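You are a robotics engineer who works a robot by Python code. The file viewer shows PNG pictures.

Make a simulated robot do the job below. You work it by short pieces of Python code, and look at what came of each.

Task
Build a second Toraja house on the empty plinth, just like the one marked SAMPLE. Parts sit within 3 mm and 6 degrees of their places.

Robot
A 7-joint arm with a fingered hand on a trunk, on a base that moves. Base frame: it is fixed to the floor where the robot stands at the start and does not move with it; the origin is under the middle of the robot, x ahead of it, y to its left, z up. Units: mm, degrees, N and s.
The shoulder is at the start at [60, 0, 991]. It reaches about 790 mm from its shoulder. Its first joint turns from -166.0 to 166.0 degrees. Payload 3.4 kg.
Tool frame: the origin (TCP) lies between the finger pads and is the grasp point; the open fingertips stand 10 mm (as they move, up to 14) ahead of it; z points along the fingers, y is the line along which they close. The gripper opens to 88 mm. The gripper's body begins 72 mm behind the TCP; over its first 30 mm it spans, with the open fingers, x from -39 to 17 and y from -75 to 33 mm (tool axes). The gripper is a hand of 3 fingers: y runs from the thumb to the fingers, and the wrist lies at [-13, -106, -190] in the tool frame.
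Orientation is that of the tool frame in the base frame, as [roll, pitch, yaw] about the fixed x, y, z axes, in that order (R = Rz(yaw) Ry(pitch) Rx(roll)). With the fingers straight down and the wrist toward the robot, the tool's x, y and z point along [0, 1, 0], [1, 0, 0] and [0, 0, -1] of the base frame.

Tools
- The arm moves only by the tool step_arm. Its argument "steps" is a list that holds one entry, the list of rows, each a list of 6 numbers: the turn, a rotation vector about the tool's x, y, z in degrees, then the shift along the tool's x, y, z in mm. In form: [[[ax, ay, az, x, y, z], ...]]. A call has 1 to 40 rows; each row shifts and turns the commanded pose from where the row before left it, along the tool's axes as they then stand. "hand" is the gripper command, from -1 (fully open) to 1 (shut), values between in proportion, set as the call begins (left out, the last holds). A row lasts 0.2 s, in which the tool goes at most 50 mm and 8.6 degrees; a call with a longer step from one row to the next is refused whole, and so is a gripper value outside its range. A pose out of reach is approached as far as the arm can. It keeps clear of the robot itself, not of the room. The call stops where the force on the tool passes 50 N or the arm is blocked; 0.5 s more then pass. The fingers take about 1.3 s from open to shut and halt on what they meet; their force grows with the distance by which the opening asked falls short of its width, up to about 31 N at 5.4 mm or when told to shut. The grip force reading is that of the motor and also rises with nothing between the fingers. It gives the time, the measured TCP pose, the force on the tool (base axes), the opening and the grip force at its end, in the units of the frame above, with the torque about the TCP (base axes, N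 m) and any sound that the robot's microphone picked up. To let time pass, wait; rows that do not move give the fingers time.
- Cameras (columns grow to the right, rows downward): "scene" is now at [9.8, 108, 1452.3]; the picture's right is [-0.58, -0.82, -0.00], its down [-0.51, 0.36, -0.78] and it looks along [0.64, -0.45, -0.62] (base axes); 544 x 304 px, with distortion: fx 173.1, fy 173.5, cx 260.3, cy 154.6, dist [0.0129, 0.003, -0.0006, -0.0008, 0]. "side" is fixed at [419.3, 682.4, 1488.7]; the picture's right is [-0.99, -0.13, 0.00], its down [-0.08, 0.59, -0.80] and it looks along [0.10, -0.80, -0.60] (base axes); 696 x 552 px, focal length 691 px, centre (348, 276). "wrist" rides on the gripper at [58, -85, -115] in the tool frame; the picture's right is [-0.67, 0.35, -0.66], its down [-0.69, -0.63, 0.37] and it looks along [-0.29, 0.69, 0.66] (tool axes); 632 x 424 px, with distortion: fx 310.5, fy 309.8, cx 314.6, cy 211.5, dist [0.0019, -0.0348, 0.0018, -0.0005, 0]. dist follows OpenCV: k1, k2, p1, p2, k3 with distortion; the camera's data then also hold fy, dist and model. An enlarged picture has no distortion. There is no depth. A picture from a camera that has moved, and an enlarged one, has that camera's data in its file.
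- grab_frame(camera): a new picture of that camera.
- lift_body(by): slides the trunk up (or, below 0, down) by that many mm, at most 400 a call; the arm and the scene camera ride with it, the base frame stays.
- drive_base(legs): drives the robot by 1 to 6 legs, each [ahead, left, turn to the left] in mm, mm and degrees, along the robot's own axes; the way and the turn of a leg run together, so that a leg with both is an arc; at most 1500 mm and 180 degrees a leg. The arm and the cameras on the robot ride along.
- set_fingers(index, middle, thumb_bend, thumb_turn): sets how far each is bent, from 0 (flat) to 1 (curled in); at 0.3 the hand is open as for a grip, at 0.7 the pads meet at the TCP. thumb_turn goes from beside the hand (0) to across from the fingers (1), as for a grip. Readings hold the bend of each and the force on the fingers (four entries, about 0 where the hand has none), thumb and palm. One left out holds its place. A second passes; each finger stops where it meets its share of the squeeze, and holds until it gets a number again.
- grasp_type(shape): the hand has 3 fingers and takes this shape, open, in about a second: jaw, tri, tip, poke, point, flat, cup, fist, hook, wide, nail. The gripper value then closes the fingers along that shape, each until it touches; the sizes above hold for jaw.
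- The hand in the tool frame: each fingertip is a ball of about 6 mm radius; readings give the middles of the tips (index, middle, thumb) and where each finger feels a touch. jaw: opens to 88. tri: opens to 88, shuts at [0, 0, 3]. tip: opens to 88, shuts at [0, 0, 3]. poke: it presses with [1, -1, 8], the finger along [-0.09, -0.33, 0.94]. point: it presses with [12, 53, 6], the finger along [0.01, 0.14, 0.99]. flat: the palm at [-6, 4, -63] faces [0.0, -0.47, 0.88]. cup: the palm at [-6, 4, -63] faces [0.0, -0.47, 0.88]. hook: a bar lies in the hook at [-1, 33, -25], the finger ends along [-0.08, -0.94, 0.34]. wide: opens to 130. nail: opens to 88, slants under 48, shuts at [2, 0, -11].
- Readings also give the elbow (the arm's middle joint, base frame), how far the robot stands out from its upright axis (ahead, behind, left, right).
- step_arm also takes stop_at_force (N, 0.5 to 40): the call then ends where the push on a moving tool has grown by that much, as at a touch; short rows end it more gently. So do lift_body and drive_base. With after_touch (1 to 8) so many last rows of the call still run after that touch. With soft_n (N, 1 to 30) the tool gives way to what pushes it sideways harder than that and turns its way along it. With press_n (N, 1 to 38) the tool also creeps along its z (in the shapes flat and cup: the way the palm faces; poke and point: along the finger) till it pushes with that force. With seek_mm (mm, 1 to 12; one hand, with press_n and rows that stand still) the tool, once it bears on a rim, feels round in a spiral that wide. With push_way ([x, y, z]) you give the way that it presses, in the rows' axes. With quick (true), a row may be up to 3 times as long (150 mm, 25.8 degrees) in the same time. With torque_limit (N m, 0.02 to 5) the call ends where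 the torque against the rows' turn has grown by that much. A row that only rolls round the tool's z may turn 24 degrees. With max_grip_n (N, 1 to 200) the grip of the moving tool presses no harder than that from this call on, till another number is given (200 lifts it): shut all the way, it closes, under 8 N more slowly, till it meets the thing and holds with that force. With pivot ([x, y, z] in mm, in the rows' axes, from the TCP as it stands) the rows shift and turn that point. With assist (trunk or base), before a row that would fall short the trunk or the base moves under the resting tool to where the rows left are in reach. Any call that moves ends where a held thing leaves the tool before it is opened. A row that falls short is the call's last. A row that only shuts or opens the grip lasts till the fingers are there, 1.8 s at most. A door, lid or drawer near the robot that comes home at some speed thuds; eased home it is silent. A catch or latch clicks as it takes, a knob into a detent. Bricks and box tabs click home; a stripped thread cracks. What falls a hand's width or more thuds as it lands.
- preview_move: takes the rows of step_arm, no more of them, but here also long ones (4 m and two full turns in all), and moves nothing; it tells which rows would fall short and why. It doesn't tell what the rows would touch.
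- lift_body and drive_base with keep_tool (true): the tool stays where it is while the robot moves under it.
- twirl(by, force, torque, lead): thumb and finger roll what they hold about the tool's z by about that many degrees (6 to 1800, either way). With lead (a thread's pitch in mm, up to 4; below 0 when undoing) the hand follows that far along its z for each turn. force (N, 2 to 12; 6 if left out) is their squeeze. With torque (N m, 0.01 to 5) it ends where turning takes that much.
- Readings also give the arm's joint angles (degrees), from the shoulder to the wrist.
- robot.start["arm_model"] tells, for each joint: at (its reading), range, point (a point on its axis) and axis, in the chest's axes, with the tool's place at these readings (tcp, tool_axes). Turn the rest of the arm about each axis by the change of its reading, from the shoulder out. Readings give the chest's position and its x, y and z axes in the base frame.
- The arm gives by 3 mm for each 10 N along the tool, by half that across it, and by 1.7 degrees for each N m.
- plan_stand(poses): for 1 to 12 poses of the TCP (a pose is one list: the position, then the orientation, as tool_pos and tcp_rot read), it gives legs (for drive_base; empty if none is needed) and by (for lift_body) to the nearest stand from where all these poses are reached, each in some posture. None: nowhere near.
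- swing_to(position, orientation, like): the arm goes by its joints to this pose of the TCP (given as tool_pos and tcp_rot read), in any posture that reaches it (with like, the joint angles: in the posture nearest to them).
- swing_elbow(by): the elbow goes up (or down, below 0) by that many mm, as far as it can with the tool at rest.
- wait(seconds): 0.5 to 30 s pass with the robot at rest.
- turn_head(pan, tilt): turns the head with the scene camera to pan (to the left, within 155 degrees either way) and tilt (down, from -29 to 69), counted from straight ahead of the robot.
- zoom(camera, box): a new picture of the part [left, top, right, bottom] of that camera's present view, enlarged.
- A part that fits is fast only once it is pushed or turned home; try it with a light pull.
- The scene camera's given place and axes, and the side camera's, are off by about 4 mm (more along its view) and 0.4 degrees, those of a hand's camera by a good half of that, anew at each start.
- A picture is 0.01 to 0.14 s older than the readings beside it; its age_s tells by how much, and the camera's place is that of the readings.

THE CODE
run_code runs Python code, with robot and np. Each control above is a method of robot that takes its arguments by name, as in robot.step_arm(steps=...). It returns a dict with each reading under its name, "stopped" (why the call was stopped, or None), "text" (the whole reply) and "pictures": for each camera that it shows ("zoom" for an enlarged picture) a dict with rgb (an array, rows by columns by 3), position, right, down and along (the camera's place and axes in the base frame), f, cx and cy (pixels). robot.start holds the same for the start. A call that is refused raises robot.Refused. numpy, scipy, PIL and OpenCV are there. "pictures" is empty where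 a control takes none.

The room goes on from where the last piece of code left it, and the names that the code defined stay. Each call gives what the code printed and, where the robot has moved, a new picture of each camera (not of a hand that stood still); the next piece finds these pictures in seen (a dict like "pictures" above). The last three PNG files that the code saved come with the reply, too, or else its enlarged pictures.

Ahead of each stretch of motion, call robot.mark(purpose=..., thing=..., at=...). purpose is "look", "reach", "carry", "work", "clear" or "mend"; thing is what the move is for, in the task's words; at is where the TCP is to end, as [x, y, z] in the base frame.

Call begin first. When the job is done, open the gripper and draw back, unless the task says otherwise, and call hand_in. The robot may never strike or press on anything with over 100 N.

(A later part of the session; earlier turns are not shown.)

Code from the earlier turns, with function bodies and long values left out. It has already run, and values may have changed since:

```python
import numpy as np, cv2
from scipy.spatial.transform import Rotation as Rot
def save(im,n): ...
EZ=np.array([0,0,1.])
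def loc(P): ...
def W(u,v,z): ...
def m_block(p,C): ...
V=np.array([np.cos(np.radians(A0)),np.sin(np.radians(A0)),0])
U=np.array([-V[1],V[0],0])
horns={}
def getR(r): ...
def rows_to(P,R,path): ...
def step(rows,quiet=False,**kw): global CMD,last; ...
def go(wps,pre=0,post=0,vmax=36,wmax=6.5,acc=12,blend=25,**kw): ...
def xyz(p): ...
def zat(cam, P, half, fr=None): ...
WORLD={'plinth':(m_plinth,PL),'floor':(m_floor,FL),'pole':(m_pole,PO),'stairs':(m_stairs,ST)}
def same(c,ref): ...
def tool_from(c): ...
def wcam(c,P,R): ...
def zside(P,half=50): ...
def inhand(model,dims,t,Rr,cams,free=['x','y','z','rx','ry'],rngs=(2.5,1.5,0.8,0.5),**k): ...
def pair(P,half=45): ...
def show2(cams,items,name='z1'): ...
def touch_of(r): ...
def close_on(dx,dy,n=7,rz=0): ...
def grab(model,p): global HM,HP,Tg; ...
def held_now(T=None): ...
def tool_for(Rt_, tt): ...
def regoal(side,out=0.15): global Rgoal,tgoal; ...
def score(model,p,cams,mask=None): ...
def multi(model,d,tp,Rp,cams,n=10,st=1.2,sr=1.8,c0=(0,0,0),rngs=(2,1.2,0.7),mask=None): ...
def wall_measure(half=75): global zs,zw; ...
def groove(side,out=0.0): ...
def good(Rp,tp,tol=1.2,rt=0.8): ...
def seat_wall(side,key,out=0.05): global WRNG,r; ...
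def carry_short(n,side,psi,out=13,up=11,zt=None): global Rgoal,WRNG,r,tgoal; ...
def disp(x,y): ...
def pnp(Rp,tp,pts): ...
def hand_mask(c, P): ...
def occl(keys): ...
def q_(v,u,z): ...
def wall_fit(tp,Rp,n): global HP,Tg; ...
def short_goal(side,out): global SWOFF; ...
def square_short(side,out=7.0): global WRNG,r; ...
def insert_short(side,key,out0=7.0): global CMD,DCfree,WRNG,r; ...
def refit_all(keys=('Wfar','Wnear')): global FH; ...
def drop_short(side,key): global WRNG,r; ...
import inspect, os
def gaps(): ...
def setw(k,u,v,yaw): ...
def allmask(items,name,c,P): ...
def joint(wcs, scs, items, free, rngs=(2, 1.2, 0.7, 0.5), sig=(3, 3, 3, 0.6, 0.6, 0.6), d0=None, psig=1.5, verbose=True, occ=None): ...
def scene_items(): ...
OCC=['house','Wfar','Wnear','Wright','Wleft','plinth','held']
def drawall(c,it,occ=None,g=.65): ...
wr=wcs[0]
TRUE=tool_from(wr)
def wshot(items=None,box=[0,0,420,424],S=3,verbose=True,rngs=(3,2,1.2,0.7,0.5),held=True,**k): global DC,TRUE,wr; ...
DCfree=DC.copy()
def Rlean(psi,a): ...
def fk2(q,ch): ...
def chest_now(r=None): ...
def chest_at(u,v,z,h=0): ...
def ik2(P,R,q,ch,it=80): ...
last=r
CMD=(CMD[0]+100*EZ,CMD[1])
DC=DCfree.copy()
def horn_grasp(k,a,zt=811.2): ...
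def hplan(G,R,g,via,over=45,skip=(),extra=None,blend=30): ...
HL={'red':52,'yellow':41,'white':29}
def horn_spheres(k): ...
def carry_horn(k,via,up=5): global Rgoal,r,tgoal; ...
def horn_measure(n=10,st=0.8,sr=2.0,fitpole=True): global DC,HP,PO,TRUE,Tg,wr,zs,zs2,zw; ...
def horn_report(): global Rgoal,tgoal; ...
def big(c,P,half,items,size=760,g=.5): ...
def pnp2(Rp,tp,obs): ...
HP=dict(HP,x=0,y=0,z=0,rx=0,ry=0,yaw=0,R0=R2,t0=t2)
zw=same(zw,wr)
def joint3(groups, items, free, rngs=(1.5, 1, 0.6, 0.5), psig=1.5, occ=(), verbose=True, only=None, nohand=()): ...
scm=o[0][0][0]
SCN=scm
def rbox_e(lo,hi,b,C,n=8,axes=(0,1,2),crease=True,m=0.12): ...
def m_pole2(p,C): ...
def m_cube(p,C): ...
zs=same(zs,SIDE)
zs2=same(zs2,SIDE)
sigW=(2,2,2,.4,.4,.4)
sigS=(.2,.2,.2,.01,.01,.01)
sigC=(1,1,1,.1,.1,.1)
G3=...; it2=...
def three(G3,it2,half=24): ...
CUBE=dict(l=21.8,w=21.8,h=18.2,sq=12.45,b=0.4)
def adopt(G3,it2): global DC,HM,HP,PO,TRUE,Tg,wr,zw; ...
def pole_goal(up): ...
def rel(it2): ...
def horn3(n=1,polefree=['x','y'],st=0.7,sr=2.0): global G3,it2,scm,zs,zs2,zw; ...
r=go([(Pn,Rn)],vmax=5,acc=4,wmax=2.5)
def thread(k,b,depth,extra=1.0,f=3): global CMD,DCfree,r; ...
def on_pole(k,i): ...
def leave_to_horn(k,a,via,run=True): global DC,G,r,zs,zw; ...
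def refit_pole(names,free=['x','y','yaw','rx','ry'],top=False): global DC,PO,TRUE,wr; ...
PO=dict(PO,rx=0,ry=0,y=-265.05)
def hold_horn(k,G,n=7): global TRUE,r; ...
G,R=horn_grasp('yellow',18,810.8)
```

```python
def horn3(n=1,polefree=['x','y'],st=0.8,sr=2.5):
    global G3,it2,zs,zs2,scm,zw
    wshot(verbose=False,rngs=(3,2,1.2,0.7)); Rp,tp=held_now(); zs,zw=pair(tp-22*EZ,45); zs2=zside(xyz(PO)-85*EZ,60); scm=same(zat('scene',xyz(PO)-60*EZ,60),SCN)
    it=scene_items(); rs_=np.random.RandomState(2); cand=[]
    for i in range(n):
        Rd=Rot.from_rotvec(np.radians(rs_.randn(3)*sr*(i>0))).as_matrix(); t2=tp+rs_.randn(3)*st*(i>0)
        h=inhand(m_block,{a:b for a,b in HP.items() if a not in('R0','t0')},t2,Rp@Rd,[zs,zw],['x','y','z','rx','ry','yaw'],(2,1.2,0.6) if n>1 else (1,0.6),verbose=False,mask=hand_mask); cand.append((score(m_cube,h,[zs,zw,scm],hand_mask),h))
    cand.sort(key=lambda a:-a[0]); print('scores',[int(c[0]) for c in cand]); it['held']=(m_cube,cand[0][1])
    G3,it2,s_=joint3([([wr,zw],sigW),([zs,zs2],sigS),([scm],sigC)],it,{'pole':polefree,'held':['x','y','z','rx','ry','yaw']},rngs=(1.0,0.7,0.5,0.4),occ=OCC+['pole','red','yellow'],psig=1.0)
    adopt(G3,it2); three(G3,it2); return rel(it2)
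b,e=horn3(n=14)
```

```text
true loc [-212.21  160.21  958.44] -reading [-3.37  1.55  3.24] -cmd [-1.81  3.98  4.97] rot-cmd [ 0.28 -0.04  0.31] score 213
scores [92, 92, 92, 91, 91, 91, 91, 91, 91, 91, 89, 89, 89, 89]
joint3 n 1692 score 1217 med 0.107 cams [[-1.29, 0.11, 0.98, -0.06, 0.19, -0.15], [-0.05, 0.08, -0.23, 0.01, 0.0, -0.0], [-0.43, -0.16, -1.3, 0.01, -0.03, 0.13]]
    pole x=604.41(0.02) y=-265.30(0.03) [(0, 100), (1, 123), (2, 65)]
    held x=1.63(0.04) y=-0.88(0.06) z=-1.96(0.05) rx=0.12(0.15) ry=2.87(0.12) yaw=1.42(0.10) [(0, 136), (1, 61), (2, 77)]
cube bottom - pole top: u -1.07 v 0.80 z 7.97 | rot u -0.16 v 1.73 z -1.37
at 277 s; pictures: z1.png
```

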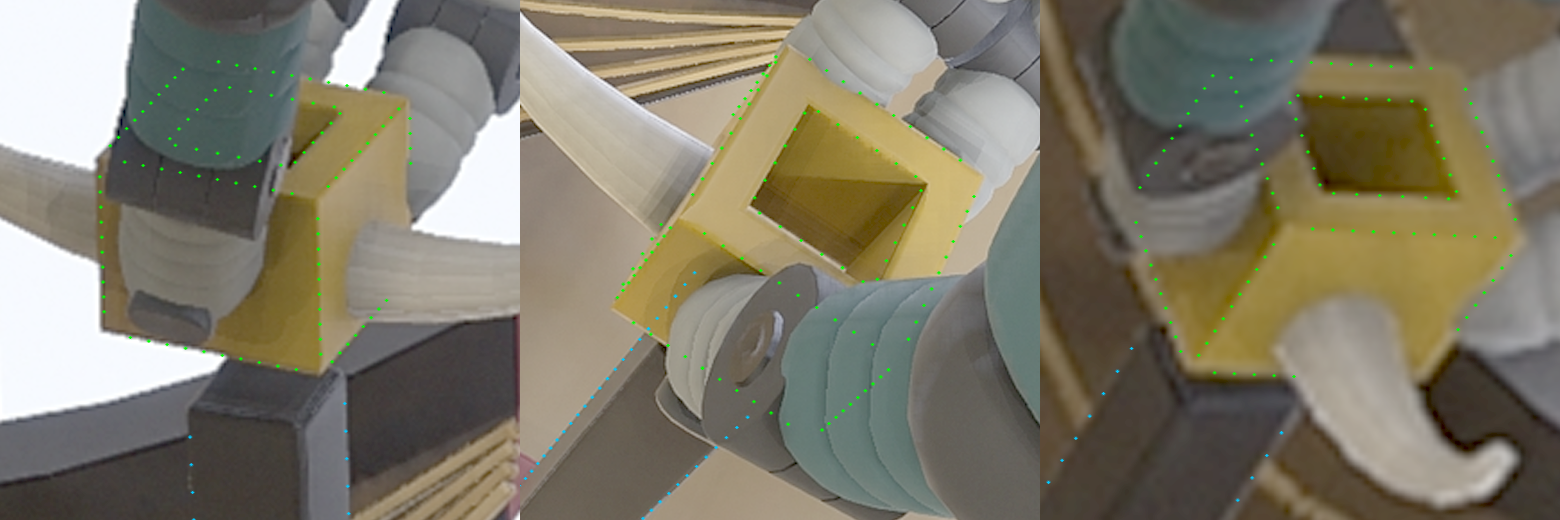

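```python
Rgoal,tgoal=pole_goal(2.5); Pn,Rn=tool_for(Rgoal,tgoal)
r=go([(Pn,Rn)],vmax=5,acc=4,wmax=2.5); b,e=horn3(n=5,st=0.5,sr=1)
save(drawall(wr,scene_items(),occ=OCC+['pole','red'],g=.5)[500:,300:],'z2')
```

```text
t 277.9 pos [608.3, -267.3, 950.2] loc [-212.45  164.41  950.2 ] rot [178.6, -17.8, -9.9] F [0.8, 0.4, -0.6] gap 17.6 grip 10.9 stop: None err [2.71 1.31 2.2 ] [ 0.4  -0.04  0.28]
   > touch: [[4.8, 11.8, 2.7], [-9.8, 12.3, 3.1], [0.4, -10.4, 1.1]]
   > joints allow a turn about the tool's z of: [90.0, -40.0]
true loc [-211.29  160.29  952.89] -reading [-3.81  1.94  2.69] -cmd [-1.11  3.25  4.88] rot-cmd [ 0.48 -0.16  0.4 ] score 212
scores [109, 108, 105, 104, 104]
joint3 n 1675 score 1212 med 0.107 cams [[-1.08, 0.28, 0.87, -0.03, 0.17, -0.11], [-0.11, 0.04, -0.24, 0.01, 0.01, -0.01], [-0.08, -0.35, -0.5, 0.03, -0.04, 0.16]]
    pole x=604.44(0.02) y=-265.33(0.03) [(0, 88), (1, 123), (2, 65)]
    held x=0.65(0.04) y=0.59(0.06) z=-1.07(0.05) rx=0.16(0.15) ry=0.54(0.11) yaw=0.56(0.09) [(0, 133), (1, 78), (2, 77)]
cube bottom - pole top: u -0.55 v 0.64 z 2.45 | rot u -0.04 v 0.09 z 0.04
at 278 s; pictures: scene, wrist, side, z1.png, z2.png
```

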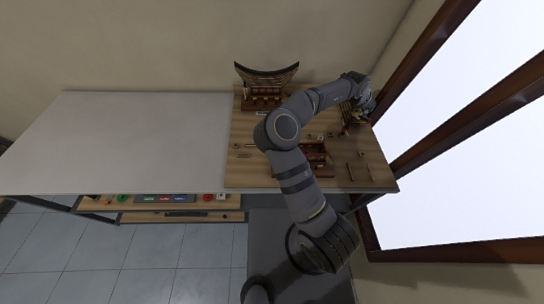

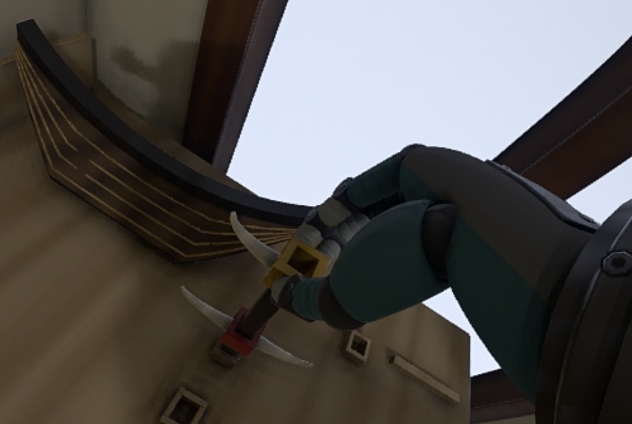

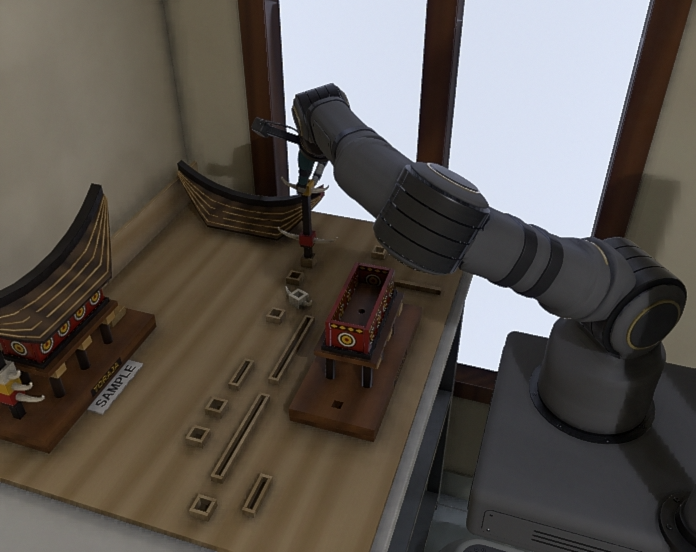

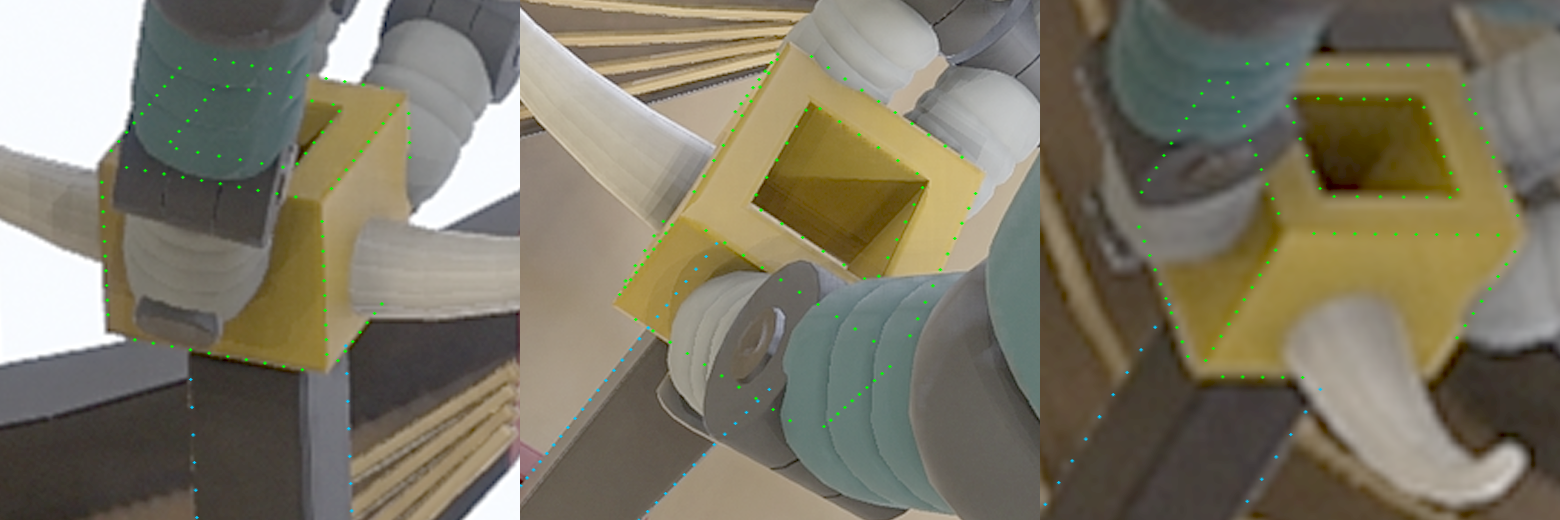

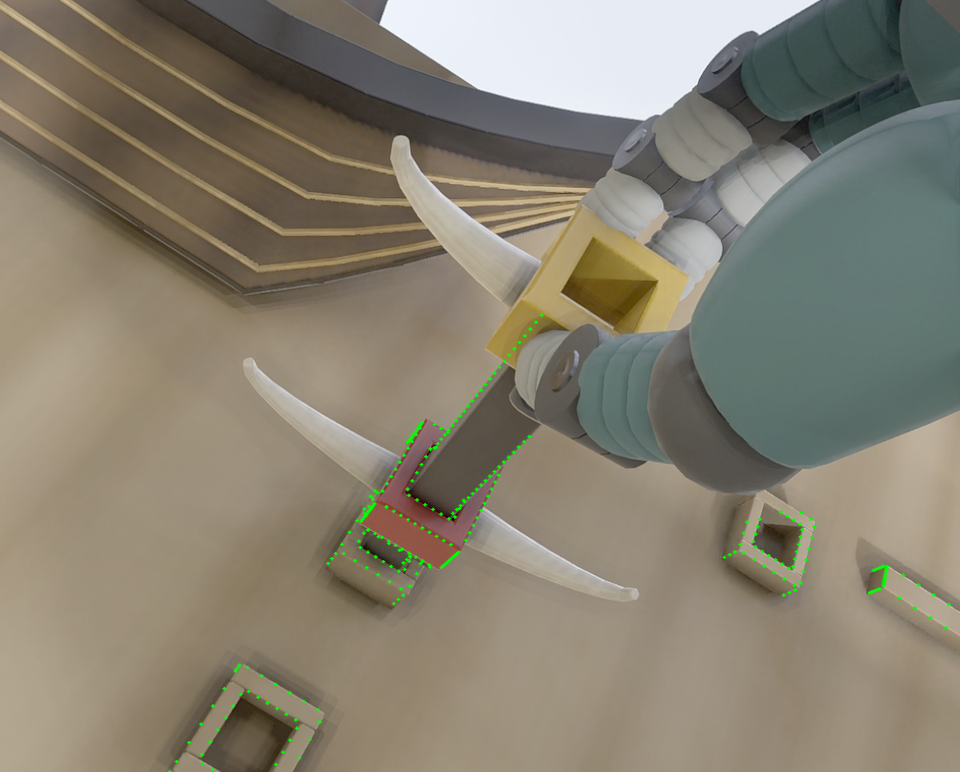

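```python
def rereg(fr,starts=((0,0,0),(-1,0,0),(1,0,0),(0,1,0),(0,-1,0)),off=(-2.3,2.0,3.1)):
    res_=[]
    for d in starts:
        c=wcam(wr,np.array(last['tool_pos'])+off+np.array(d),getR(last)); it=scene_items(); it['held']=(HM,HP)
        o=joint3([([c,same(zw,c)],sigW),([zs,zs2],sigS),([scm],sigC)],it,fr,rngs=(2.0,1.2,0.7,0.5,0.4),occ=OCC+['pole','red','yellow'],psig=1.0,verbose=False)
        T_=tool_from(o[0][0][0]); print('score %.0f'%o[2],T_[0]-last['tool_pos'],np.degrees(Rot.from_matrix(T_[1]@getR(last).T).as_rotvec())); rel(o[1]); res_.append(o)
    return max(res_,key=lambda o:o[2])
G3,it2,s_=rereg({'pole':['x','y'],'held':['x','y','z','rx','ry','yaw'],'red':['x','y','z','yaw']})
three(G3,it2); save(drawall(G3[0][1],it2,occ=OCC+['pole','red'],g=.5),'z2')
```

```text
score 1261 [-3.63  2.47  2.04] [-0.19 -0.01  0.09]
cube bottom - pole top: u -0.24 v 0.61 z 2.65 | rot u -0.26 v 0.02 z 0.33
score 1264 [-3.63  2.49  2.06] [-0.2  -0.01  0.09]
cube bottom - pole top: u -0.24 v 0.61 z 2.65 | rot u -0.26 v 0.03 z 0.35
score 1211 [-3.67  2.59  2.15] [-0.23 -0.04  0.09]
cube bottom - pole top: u -0.40 v 0.70 z 2.71 | rot u -0.29 v -0.06 z 0.36
score 1264 [-3.63  2.49  2.06] [-0.2  -0.01  0.09]
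cube bottom - pole top: u -0.24 v 0.61 z 2.65 | rot u -0.25 v 0.03 z 0.34
score 1262 [-3.63  2.47  2.05] [-0.19 -0.01  0.09]
cube bottom - pole top: u -0.25 v 0.61 z 2.64 | rot u -0.24 v 0.03 z 0.33
at 278 s; pictures: z1.png, z2.png
```

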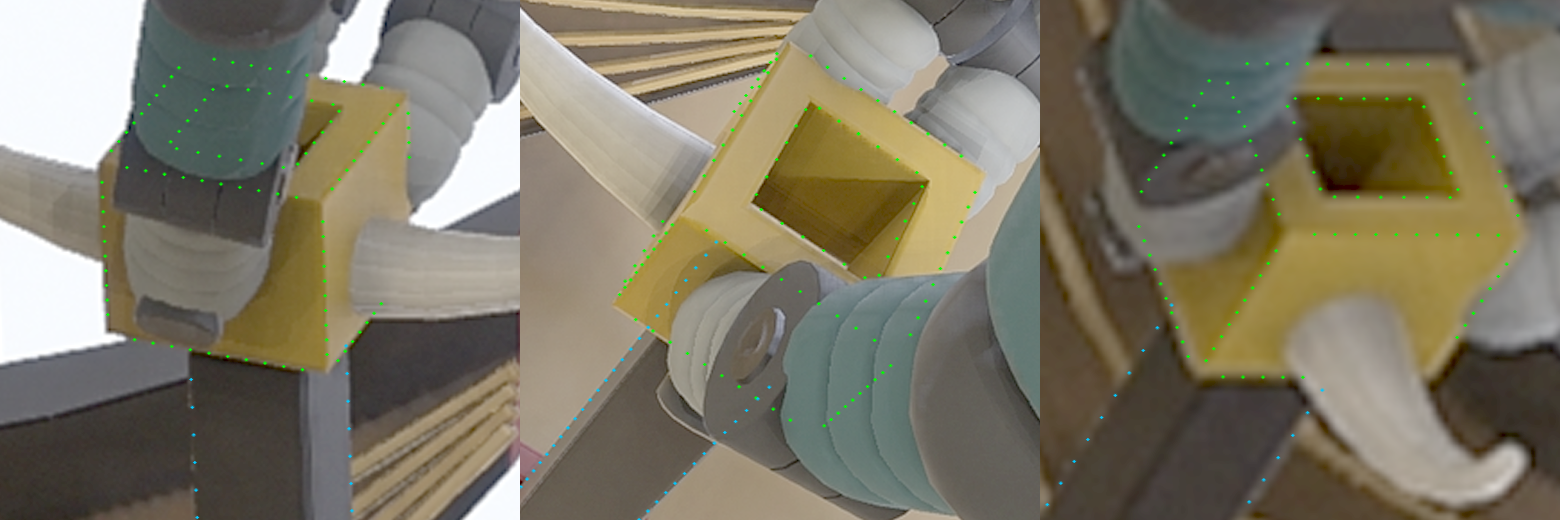

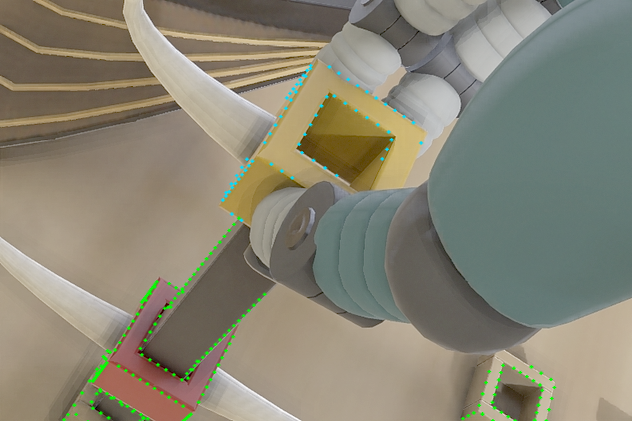

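```python
adopt(G3,it2); WORLD['red']=it2['red']; b,e=rel(it2); b=b+0.15*V
thread('yellow',b,PO['z']-859.3,extra=1.3)
```

```text
cube bottom - pole top: u -0.24 v 0.61 z 2.65 | rot u -0.26 v 0.03 z 0.35
t 283.4 pos [605.8, -267.2, 871.1] loc [-212.84  161.93  871.1 ] rot [178.4, -17.8, -9.9] F [0.4, 0.3, 0.6] gap 17.1 grip 11.1 stop: None err [0.9  1.03 2.44] [ 0.21 -0.01  0.22]
   > touch: [[4.9, 11.1, 2.7], [-8.1, 10.5, 2.7], [-0.8, -9.9, 3.6]]
   > joints allow a turn about the tool's z of: [120.0, -20.0]
went down 79.1 of 78.0 [6.3, 4.3, 0.1, 0.1, 10.6, 0.1] [-36.7, 64.5, -77.0, 101.7, 55.6, 32.3, 43.2] [ 139.92  -97.05 1121.9 ]
true loc [-209.61  160.04  876.04] -reading [-1.23  3.53  4.94] -cmd [-0.32  4.56  7.37] rot-cmd [-0.55  0.46  0.87] score 124
cube top [-210.13  160.42  879.32]
at 283 s; pictures: scene, wrist, side, z1.png
```

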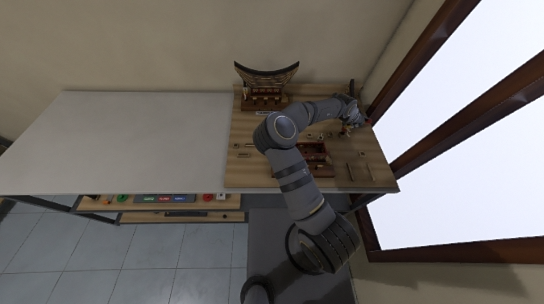

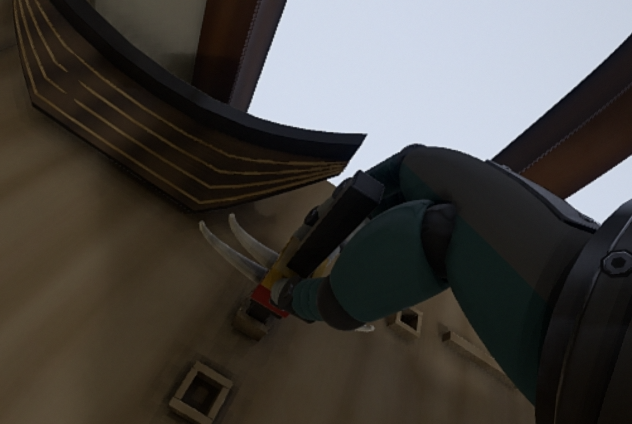

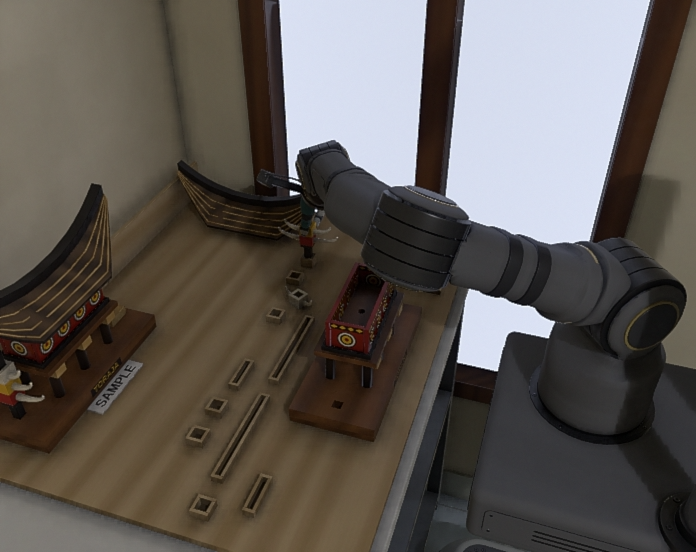

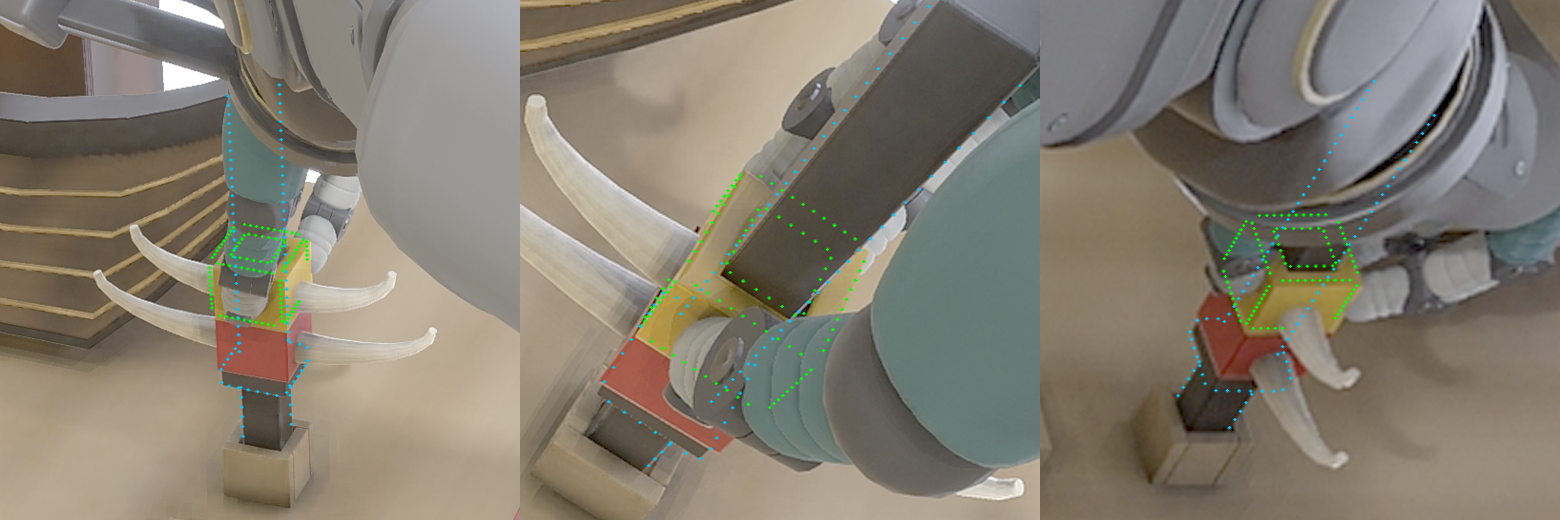

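```python
on_pole('yellow',1)
if leave_to_horn('white',10,[(W(-160,116,915),None)]):
    refit_pole(['red','yellow'])
```

```text
clear: yellow 5.4 (0/29 s14), white 5.7 (28/29 s14), table 7.4 (28/29 s29), st4 7.8 (28/29 s43), pole 9.5 (0/29 s1), yellowhorn 10.9 (0/29 s14)
10 every row is in reach
fingertips at the last pose, as now bent (base frame): [[601.0, -176.0, 810.0], [589.0, -168.0, 807.0], [612.0, -147.0, 809.0]]
t 287.1 pos [603.7, -159.6, 812.7] loc [-107.71  138.89  812.7 ] rot [-180.0, -9.9, -33.4] F [-0.1, -0.1, 0.3] gap 31.7 grip 0.0 stop: None err [0.29 2.42 2.95] [0.06 0.08 0.32]
   > joints allow a turn about the tool's z of: [100.0, -120.0]
[-48.6, 82.6, -80.7, 93.6, 48.0, 61.5, 83.5] [ 194.56 -108.93 1049.3 ]
joint n 465 score 334 med 0.125 cam [ 2.12 -0.71 -0.16  0.06 -0.04  0.03] sd [0.04 0.07 0.04 0.02 0.01 0.01]
true loc [-107.28  136.07  815.57] -reading [-2.68  0.97  2.87] -cmd [-2.38  3.39  5.82] rot-cmd [0.   0.04 0.35] score 334
G-TRUE [ 0.68  1.35 -5.57] [array([-130.82,  132.36,  813.59]), array([-125.42,  119.61,  810.34]), array([-85.91, 144.57, 812.48])]
joint3 n 1306 score 941 med 0.110 cams [[0.09, 0.04, 0.04, 0.01, -0.03, 0.04], [0.16, -0.22, 0.04, 0.0, -0.0, -0.01], [-1.26, -1.41, -1.0, -0.03, 0.04, 0.07]]
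    pole x=604.10(0.05) y=-264.63(0.08) yaw=-12.36(0.23) rx=-0.28(0.05) ry=-0.19(0.03) [(0, 32), (1, 85), (2, 63)]
    red x=604.20(0.03) y=-265.42(0.06) z=859.05(0.05) yaw=-10.42(0.15) [(0, 60), (1, 40), (2, 49)]
    yellow x=603.87(0.03) y=-265.56(0.06) z=877.03(0.04) yaw=-11.39(0.10) [(0, 90), (1, 140), (2, 87)]
pole top [-210.65  159.76  934.69] collar 841.4023445810956
at 287 s; pictures: scene, wrist, side, z1.png, z2.png
```

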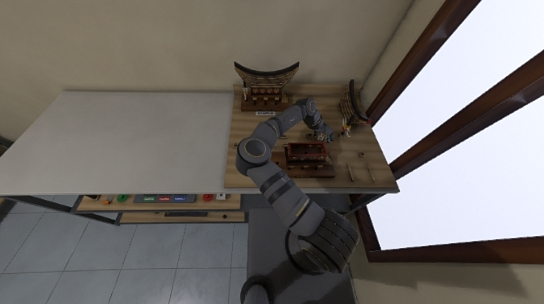

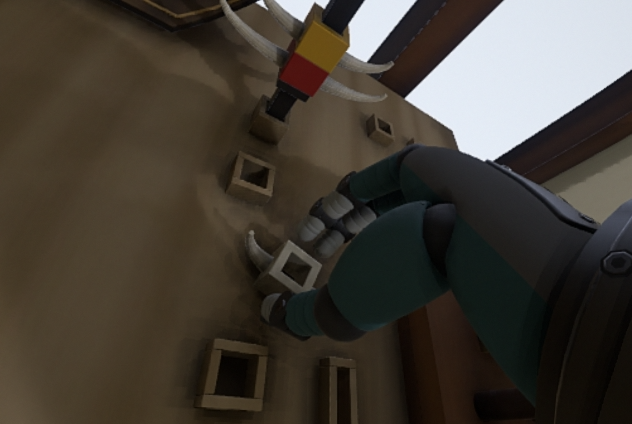

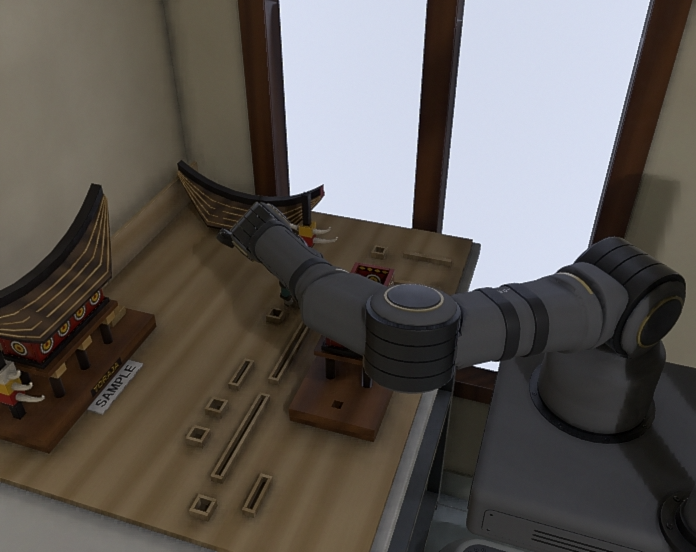

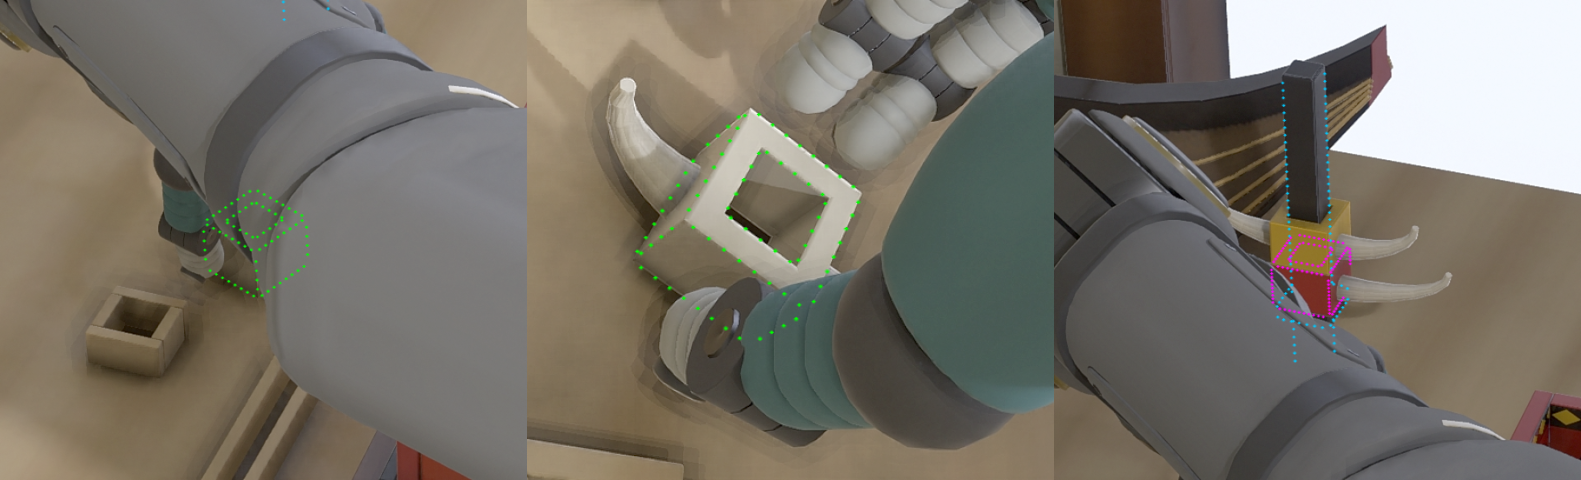

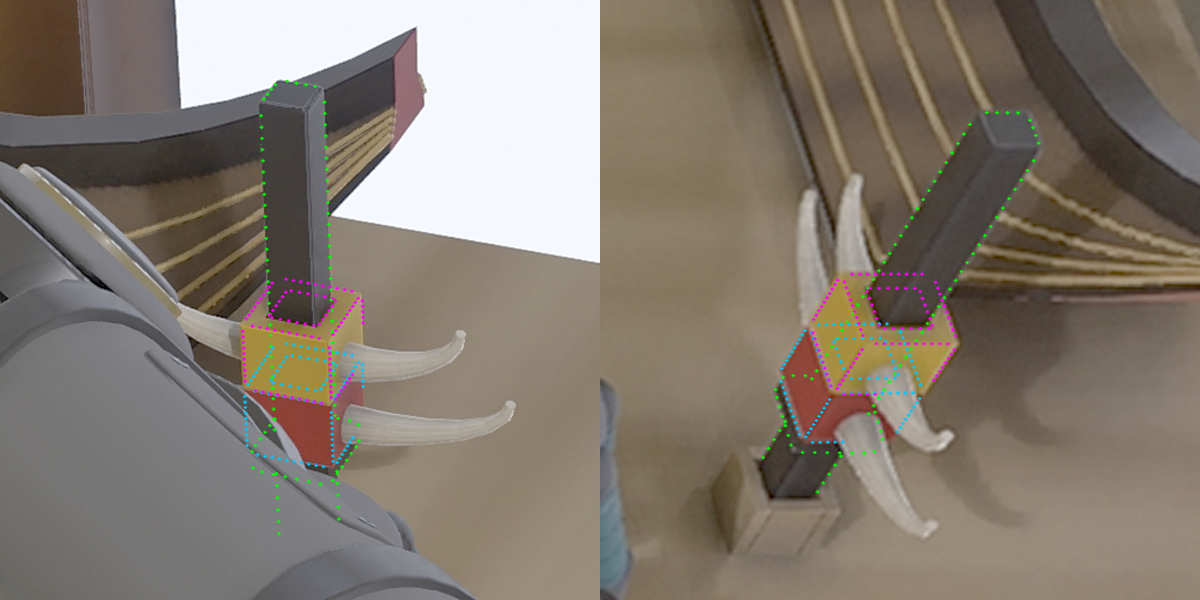

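```python
PO=dict(PO,rx=0,ry=0,x=604.25,y=-265.1,yaw=-11.9); WORLD['pole']=(m_pole2,PO)
G,R=horn_grasp('white',10,809.6)
if hold_horn('white',G):
    ok=carry_horn('white',[W(-122,140,900),W(-172,152,968)],up=6.5)
    if ok: DC=DCfree.copy(); b,e=horn3(n=12)
else: zs,zw=pair(xyz(horns['white'])-8*EZ,45); show2([zs,zw],[])
```

```text
[0.1, 0.2, -0.1]
t 289.3 pos [604.1, -159.6, 804.4] loc [-107.63  139.28  804.4 ] rot [-179.9, -9.9, -33.4] F [0.0, -0.3, 0.7] gap 18.4 grip 7.0 stop: None err [-0.76  2.02  0.62] [0.14 0.03 0.34]
   > mean force: [0.05, -0.11, 0.09]
   > touch: [[5.4, 12.5, 3.2], [-9.0, 12.1, 3.5], [0.2, -10.4, 2.7]]
   > joints allow a turn about the tool's z of: [100.0, -120.0]
[[4.2, 16.1, 3.0], [-10.3, 15.5, 3.0], [-0.4, -13.7, 3.0]] [4.2, 2.7, 0.1, 0.1, 6.9, 0.1]
clear: pole 7.0 (27/28 s73), st4 14.0 (0/28 s43), st5 23.3 (0/28 s14), stLW1 23.4 (0/28 s66), plinth 47.8 (0/28 s21)
11 every row is in reach
t 292.1 pos [608.5, -267.1, 952.1] loc [-212.21  164.56  952.1 ] rot [180.0, -10.0, -11.5] F [1.0, -0.4, 0.3] gap 17.8 grip 11.0 stop: None err [1.34 1.5  2.33] [-0.   0.   0.4]
   > touch: [[5.4, 11.7, 3.0], [-9.7, 12.4, 2.8], [-0.2, -10.3, 2.4]]
   > joints allow a turn about the tool's z of: [60.0, -170.0]
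[[4.2, 16.1, 3.0], [-9.1, 15.6, 3.4], [-0.4, -13.7, 3.0]] [-33.7, 62.7, -86.1, 88.0, 44.0, 53.4, 47.1]
true loc [-211.84  161.15  955.77] -reading [-3.28  1.03  3.67] -cmd [-1.93  2.53  6.01] rot-cmd [ 0.06 -0.27  0.48] score 242
scores [129, 117, 116, 116, 116, 116, 116, 91, 81, 80, 77, 65]
joint3 n 1824 score 1281 med 0.115 cams [[-0.77, 0.22, 0.44, -0.01, 0.11, -0.08], [0.18, 0.12, -0.56, 0.01, -0.0, 0.01], [-0.16, -0.65, -0.15, 0.04, -0.01, 0.15]]
    pole x=604.23(0.02) y=-265.18(0.02) [(0, 80), (1, 99), (2, 55)]
    held x=0.91(0.03) y=-0.73(0.05) z=1.01(0.04) rx=1.66(0.17) ry=0.18(0.11) yaw=1.24(0.09) [(0, 115), (1, 66), (2, 83)]
cube bottom - pole top: u -1.27 v 1.32 z 6.92 | rot u -0.08 v -0.07 z -0.83
at 292 s; pictures: scene, wrist, side, z1.png
```

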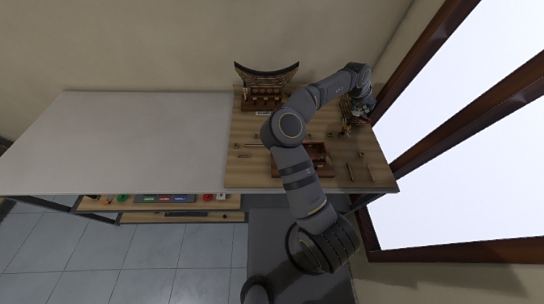

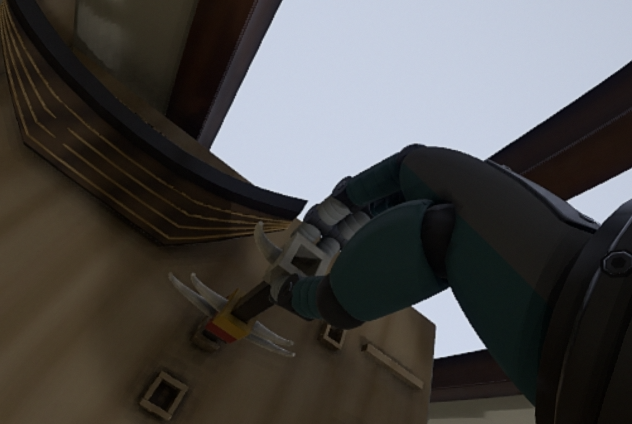

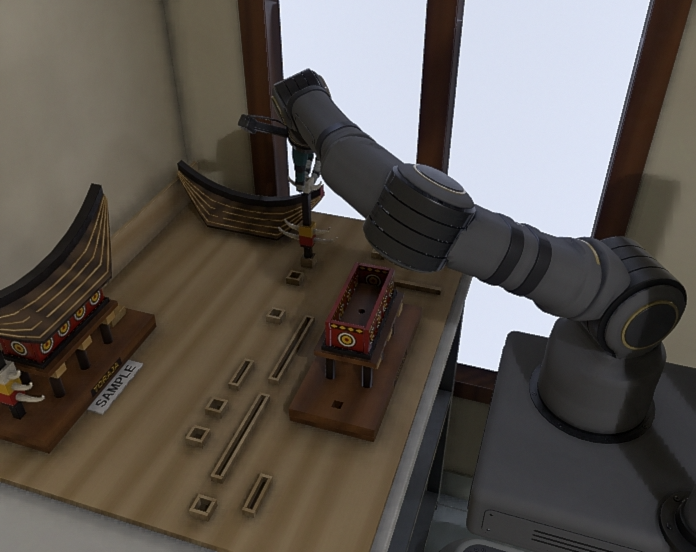

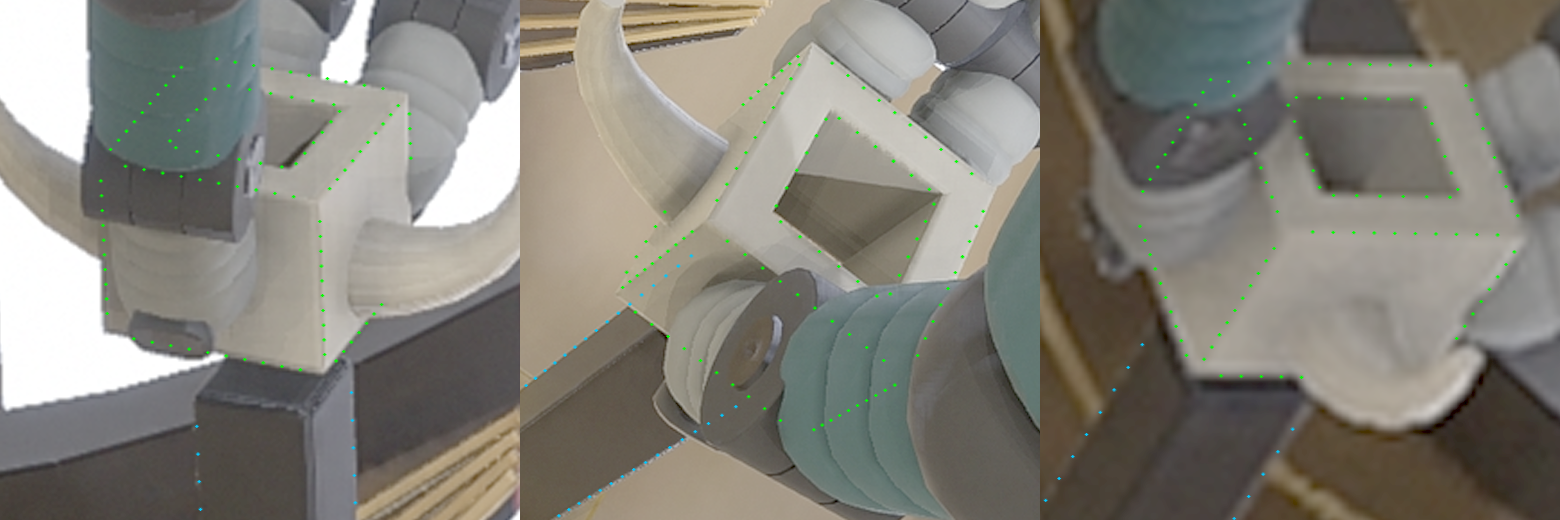

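```python
Rgoal,tgoal=pole_goal(2.5); Pn,Rn=tool_for(Rgoal,tgoal+0.25*U-0.35*V)
r=go([(Pn,Rn)],vmax=5,acc=4,wmax=2.5); b,e=horn3(n=4,st=0.4,sr=1)
if max(abs(b@U),abs(b@V))<0.7 and abs(e).max()<1.2:
    os.rename('z1.png','z3.png') if False else None
    thread('white',b,PO['z']-877.1,extra=1.2)
```

```text
t 293.2 pos [607.1, -265.7, 948.7] loc [-211.11  162.92  948.7 ] rot [179.9, -10.0, -11.0] F [-0.1, -0.6, -0.4] gap 17.8 grip 11.2 stop: None err [1.28 1.1  3.36] [-0.18 -0.04  0.05]
   > touch: [[4.7, 12.1, 3.0], [-8.6, 12.5, 3.6], [1.5, -9.6, 3.3]]
   > joints allow a turn about the tool's z of: [60.0, -170.0]
true loc [-209.92  159.45  951.29] -reading [-3.17  1.85  2.59] -cmd [-1.89  2.95  5.94] rot-cmd [-0.03 -0.32  0.17] score 250
scores [122, 118, 118, 117]
joint3 n 1888 score 1362 med 0.106 cams [[-1.04, 0.98, 0.17, 0.14, 0.19, 0.0], [0.13, 0.13, -0.53, 0.01, 0.0, 0.0], [-0.58, -0.59, -0.65, 0.01, 0.01, 0.12]]
    pole x=604.19(0.02) y=-265.10(0.02) [(0, 72), (1, 98), (2, 52)]
    held x=0.23(0.03) y=0.16(0.04) z=-0.11(0.04) rx=0.88(0.13) ry=0.10(0.10) yaw=0.51(0.09) [(0, 136), (1, 83), (2, 83)]
cube bottom - pole top: u 0.86 v -0.30 z 2.61 | rot u -0.08 v 0.10 z -0.68
at 293 s; pictures: scene, wrist, side, z1.png
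```

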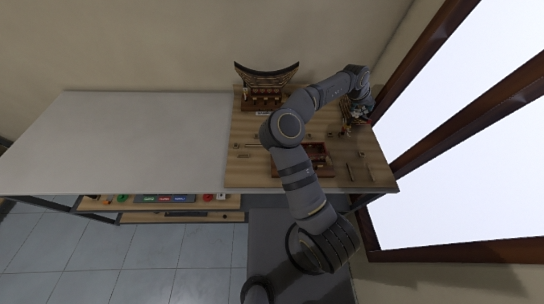

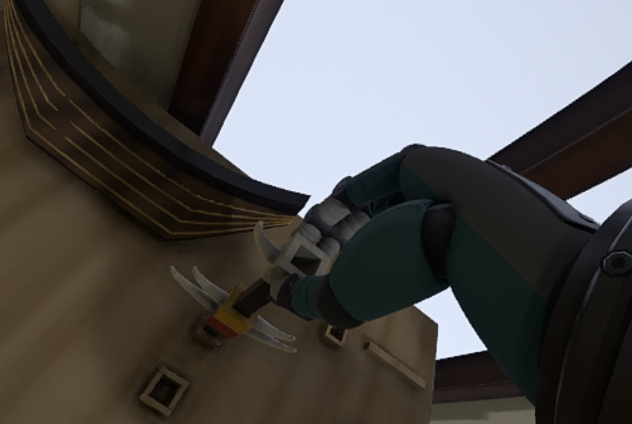

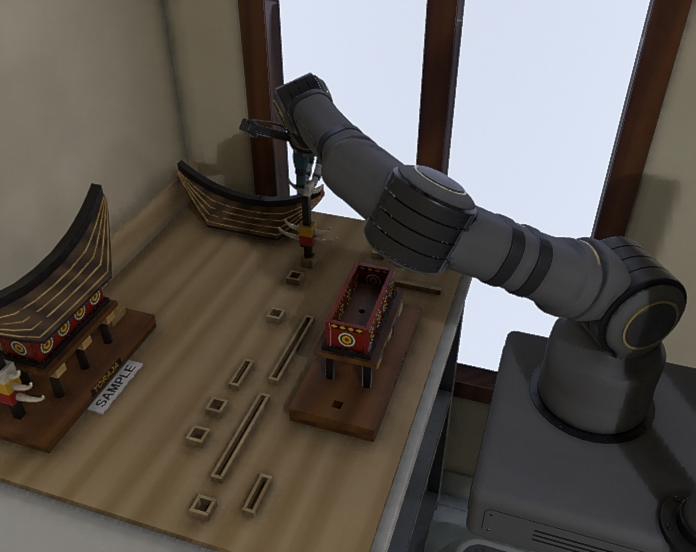

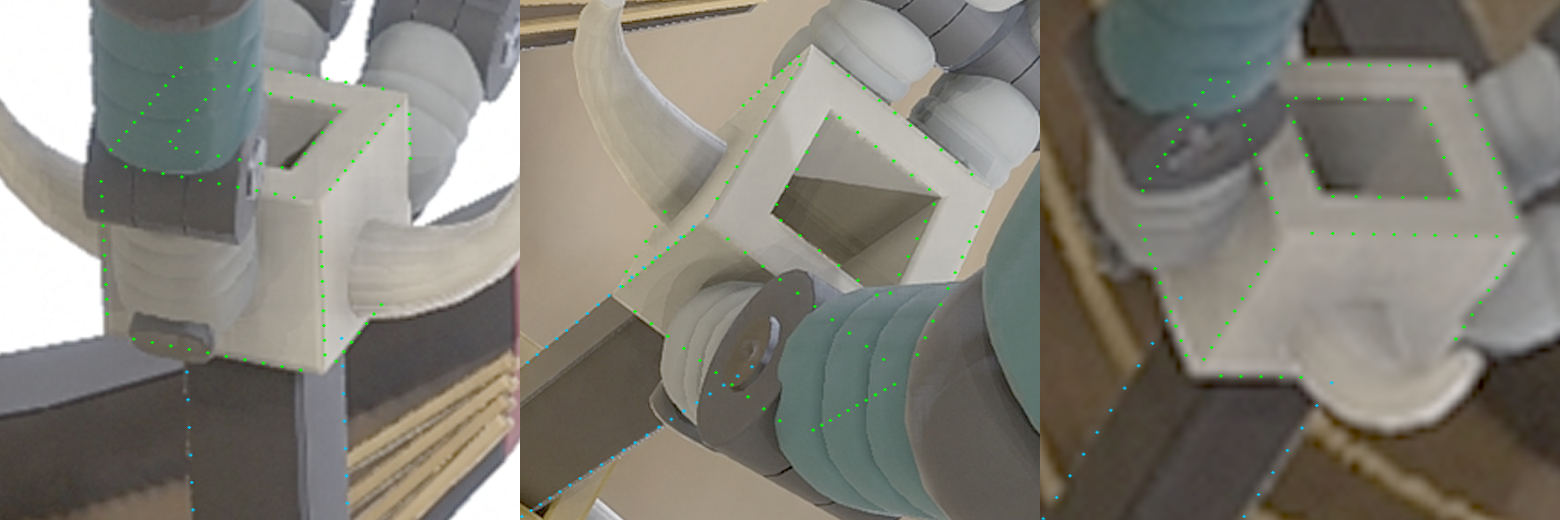

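```python
thread('white',0.75*U-0.2*V+b[2]*EZ,PO['z']-877.1,extra=1.2)
```

```text
t 297.8 pos [606.7, -265.3, 885.4] loc [-210.8   162.45  885.4 ] rot [179.9, -10.0, -11.0] F [0.2, 0.3, 2.3] gap 17.8 grip 10.7 stop: None err [0.83 2.28 1.45] [-0.18 -0.04  0.05]
   > touch: [[5.3, 11.5, 2.8], [-9.7, 12.4, 3.1], [0.7, -10.1, 3.5]]
   > joints allow a turn about the tool's z of: [70.0, -40.0]
went down 63.3 of 60.2 [7.1, 4.1, 0.0, 0.0, 10.9, 0.1] [-34.0, 67.1, -80.4, 93.1, 48.7, 45.2, 46.8] [ 130.2   -84.92 1111.1 ]
true loc [-210.34  159.74  890.38] -reading [-2.56  0.98  4.98] -cmd [-1.73  3.25  6.43] rot-cmd [-0.11 -0.25  0.11] score 182
cube top [-211.08  159.9   895.34]
at 298 s; pictures: scene, wrist, side, z1.png
```

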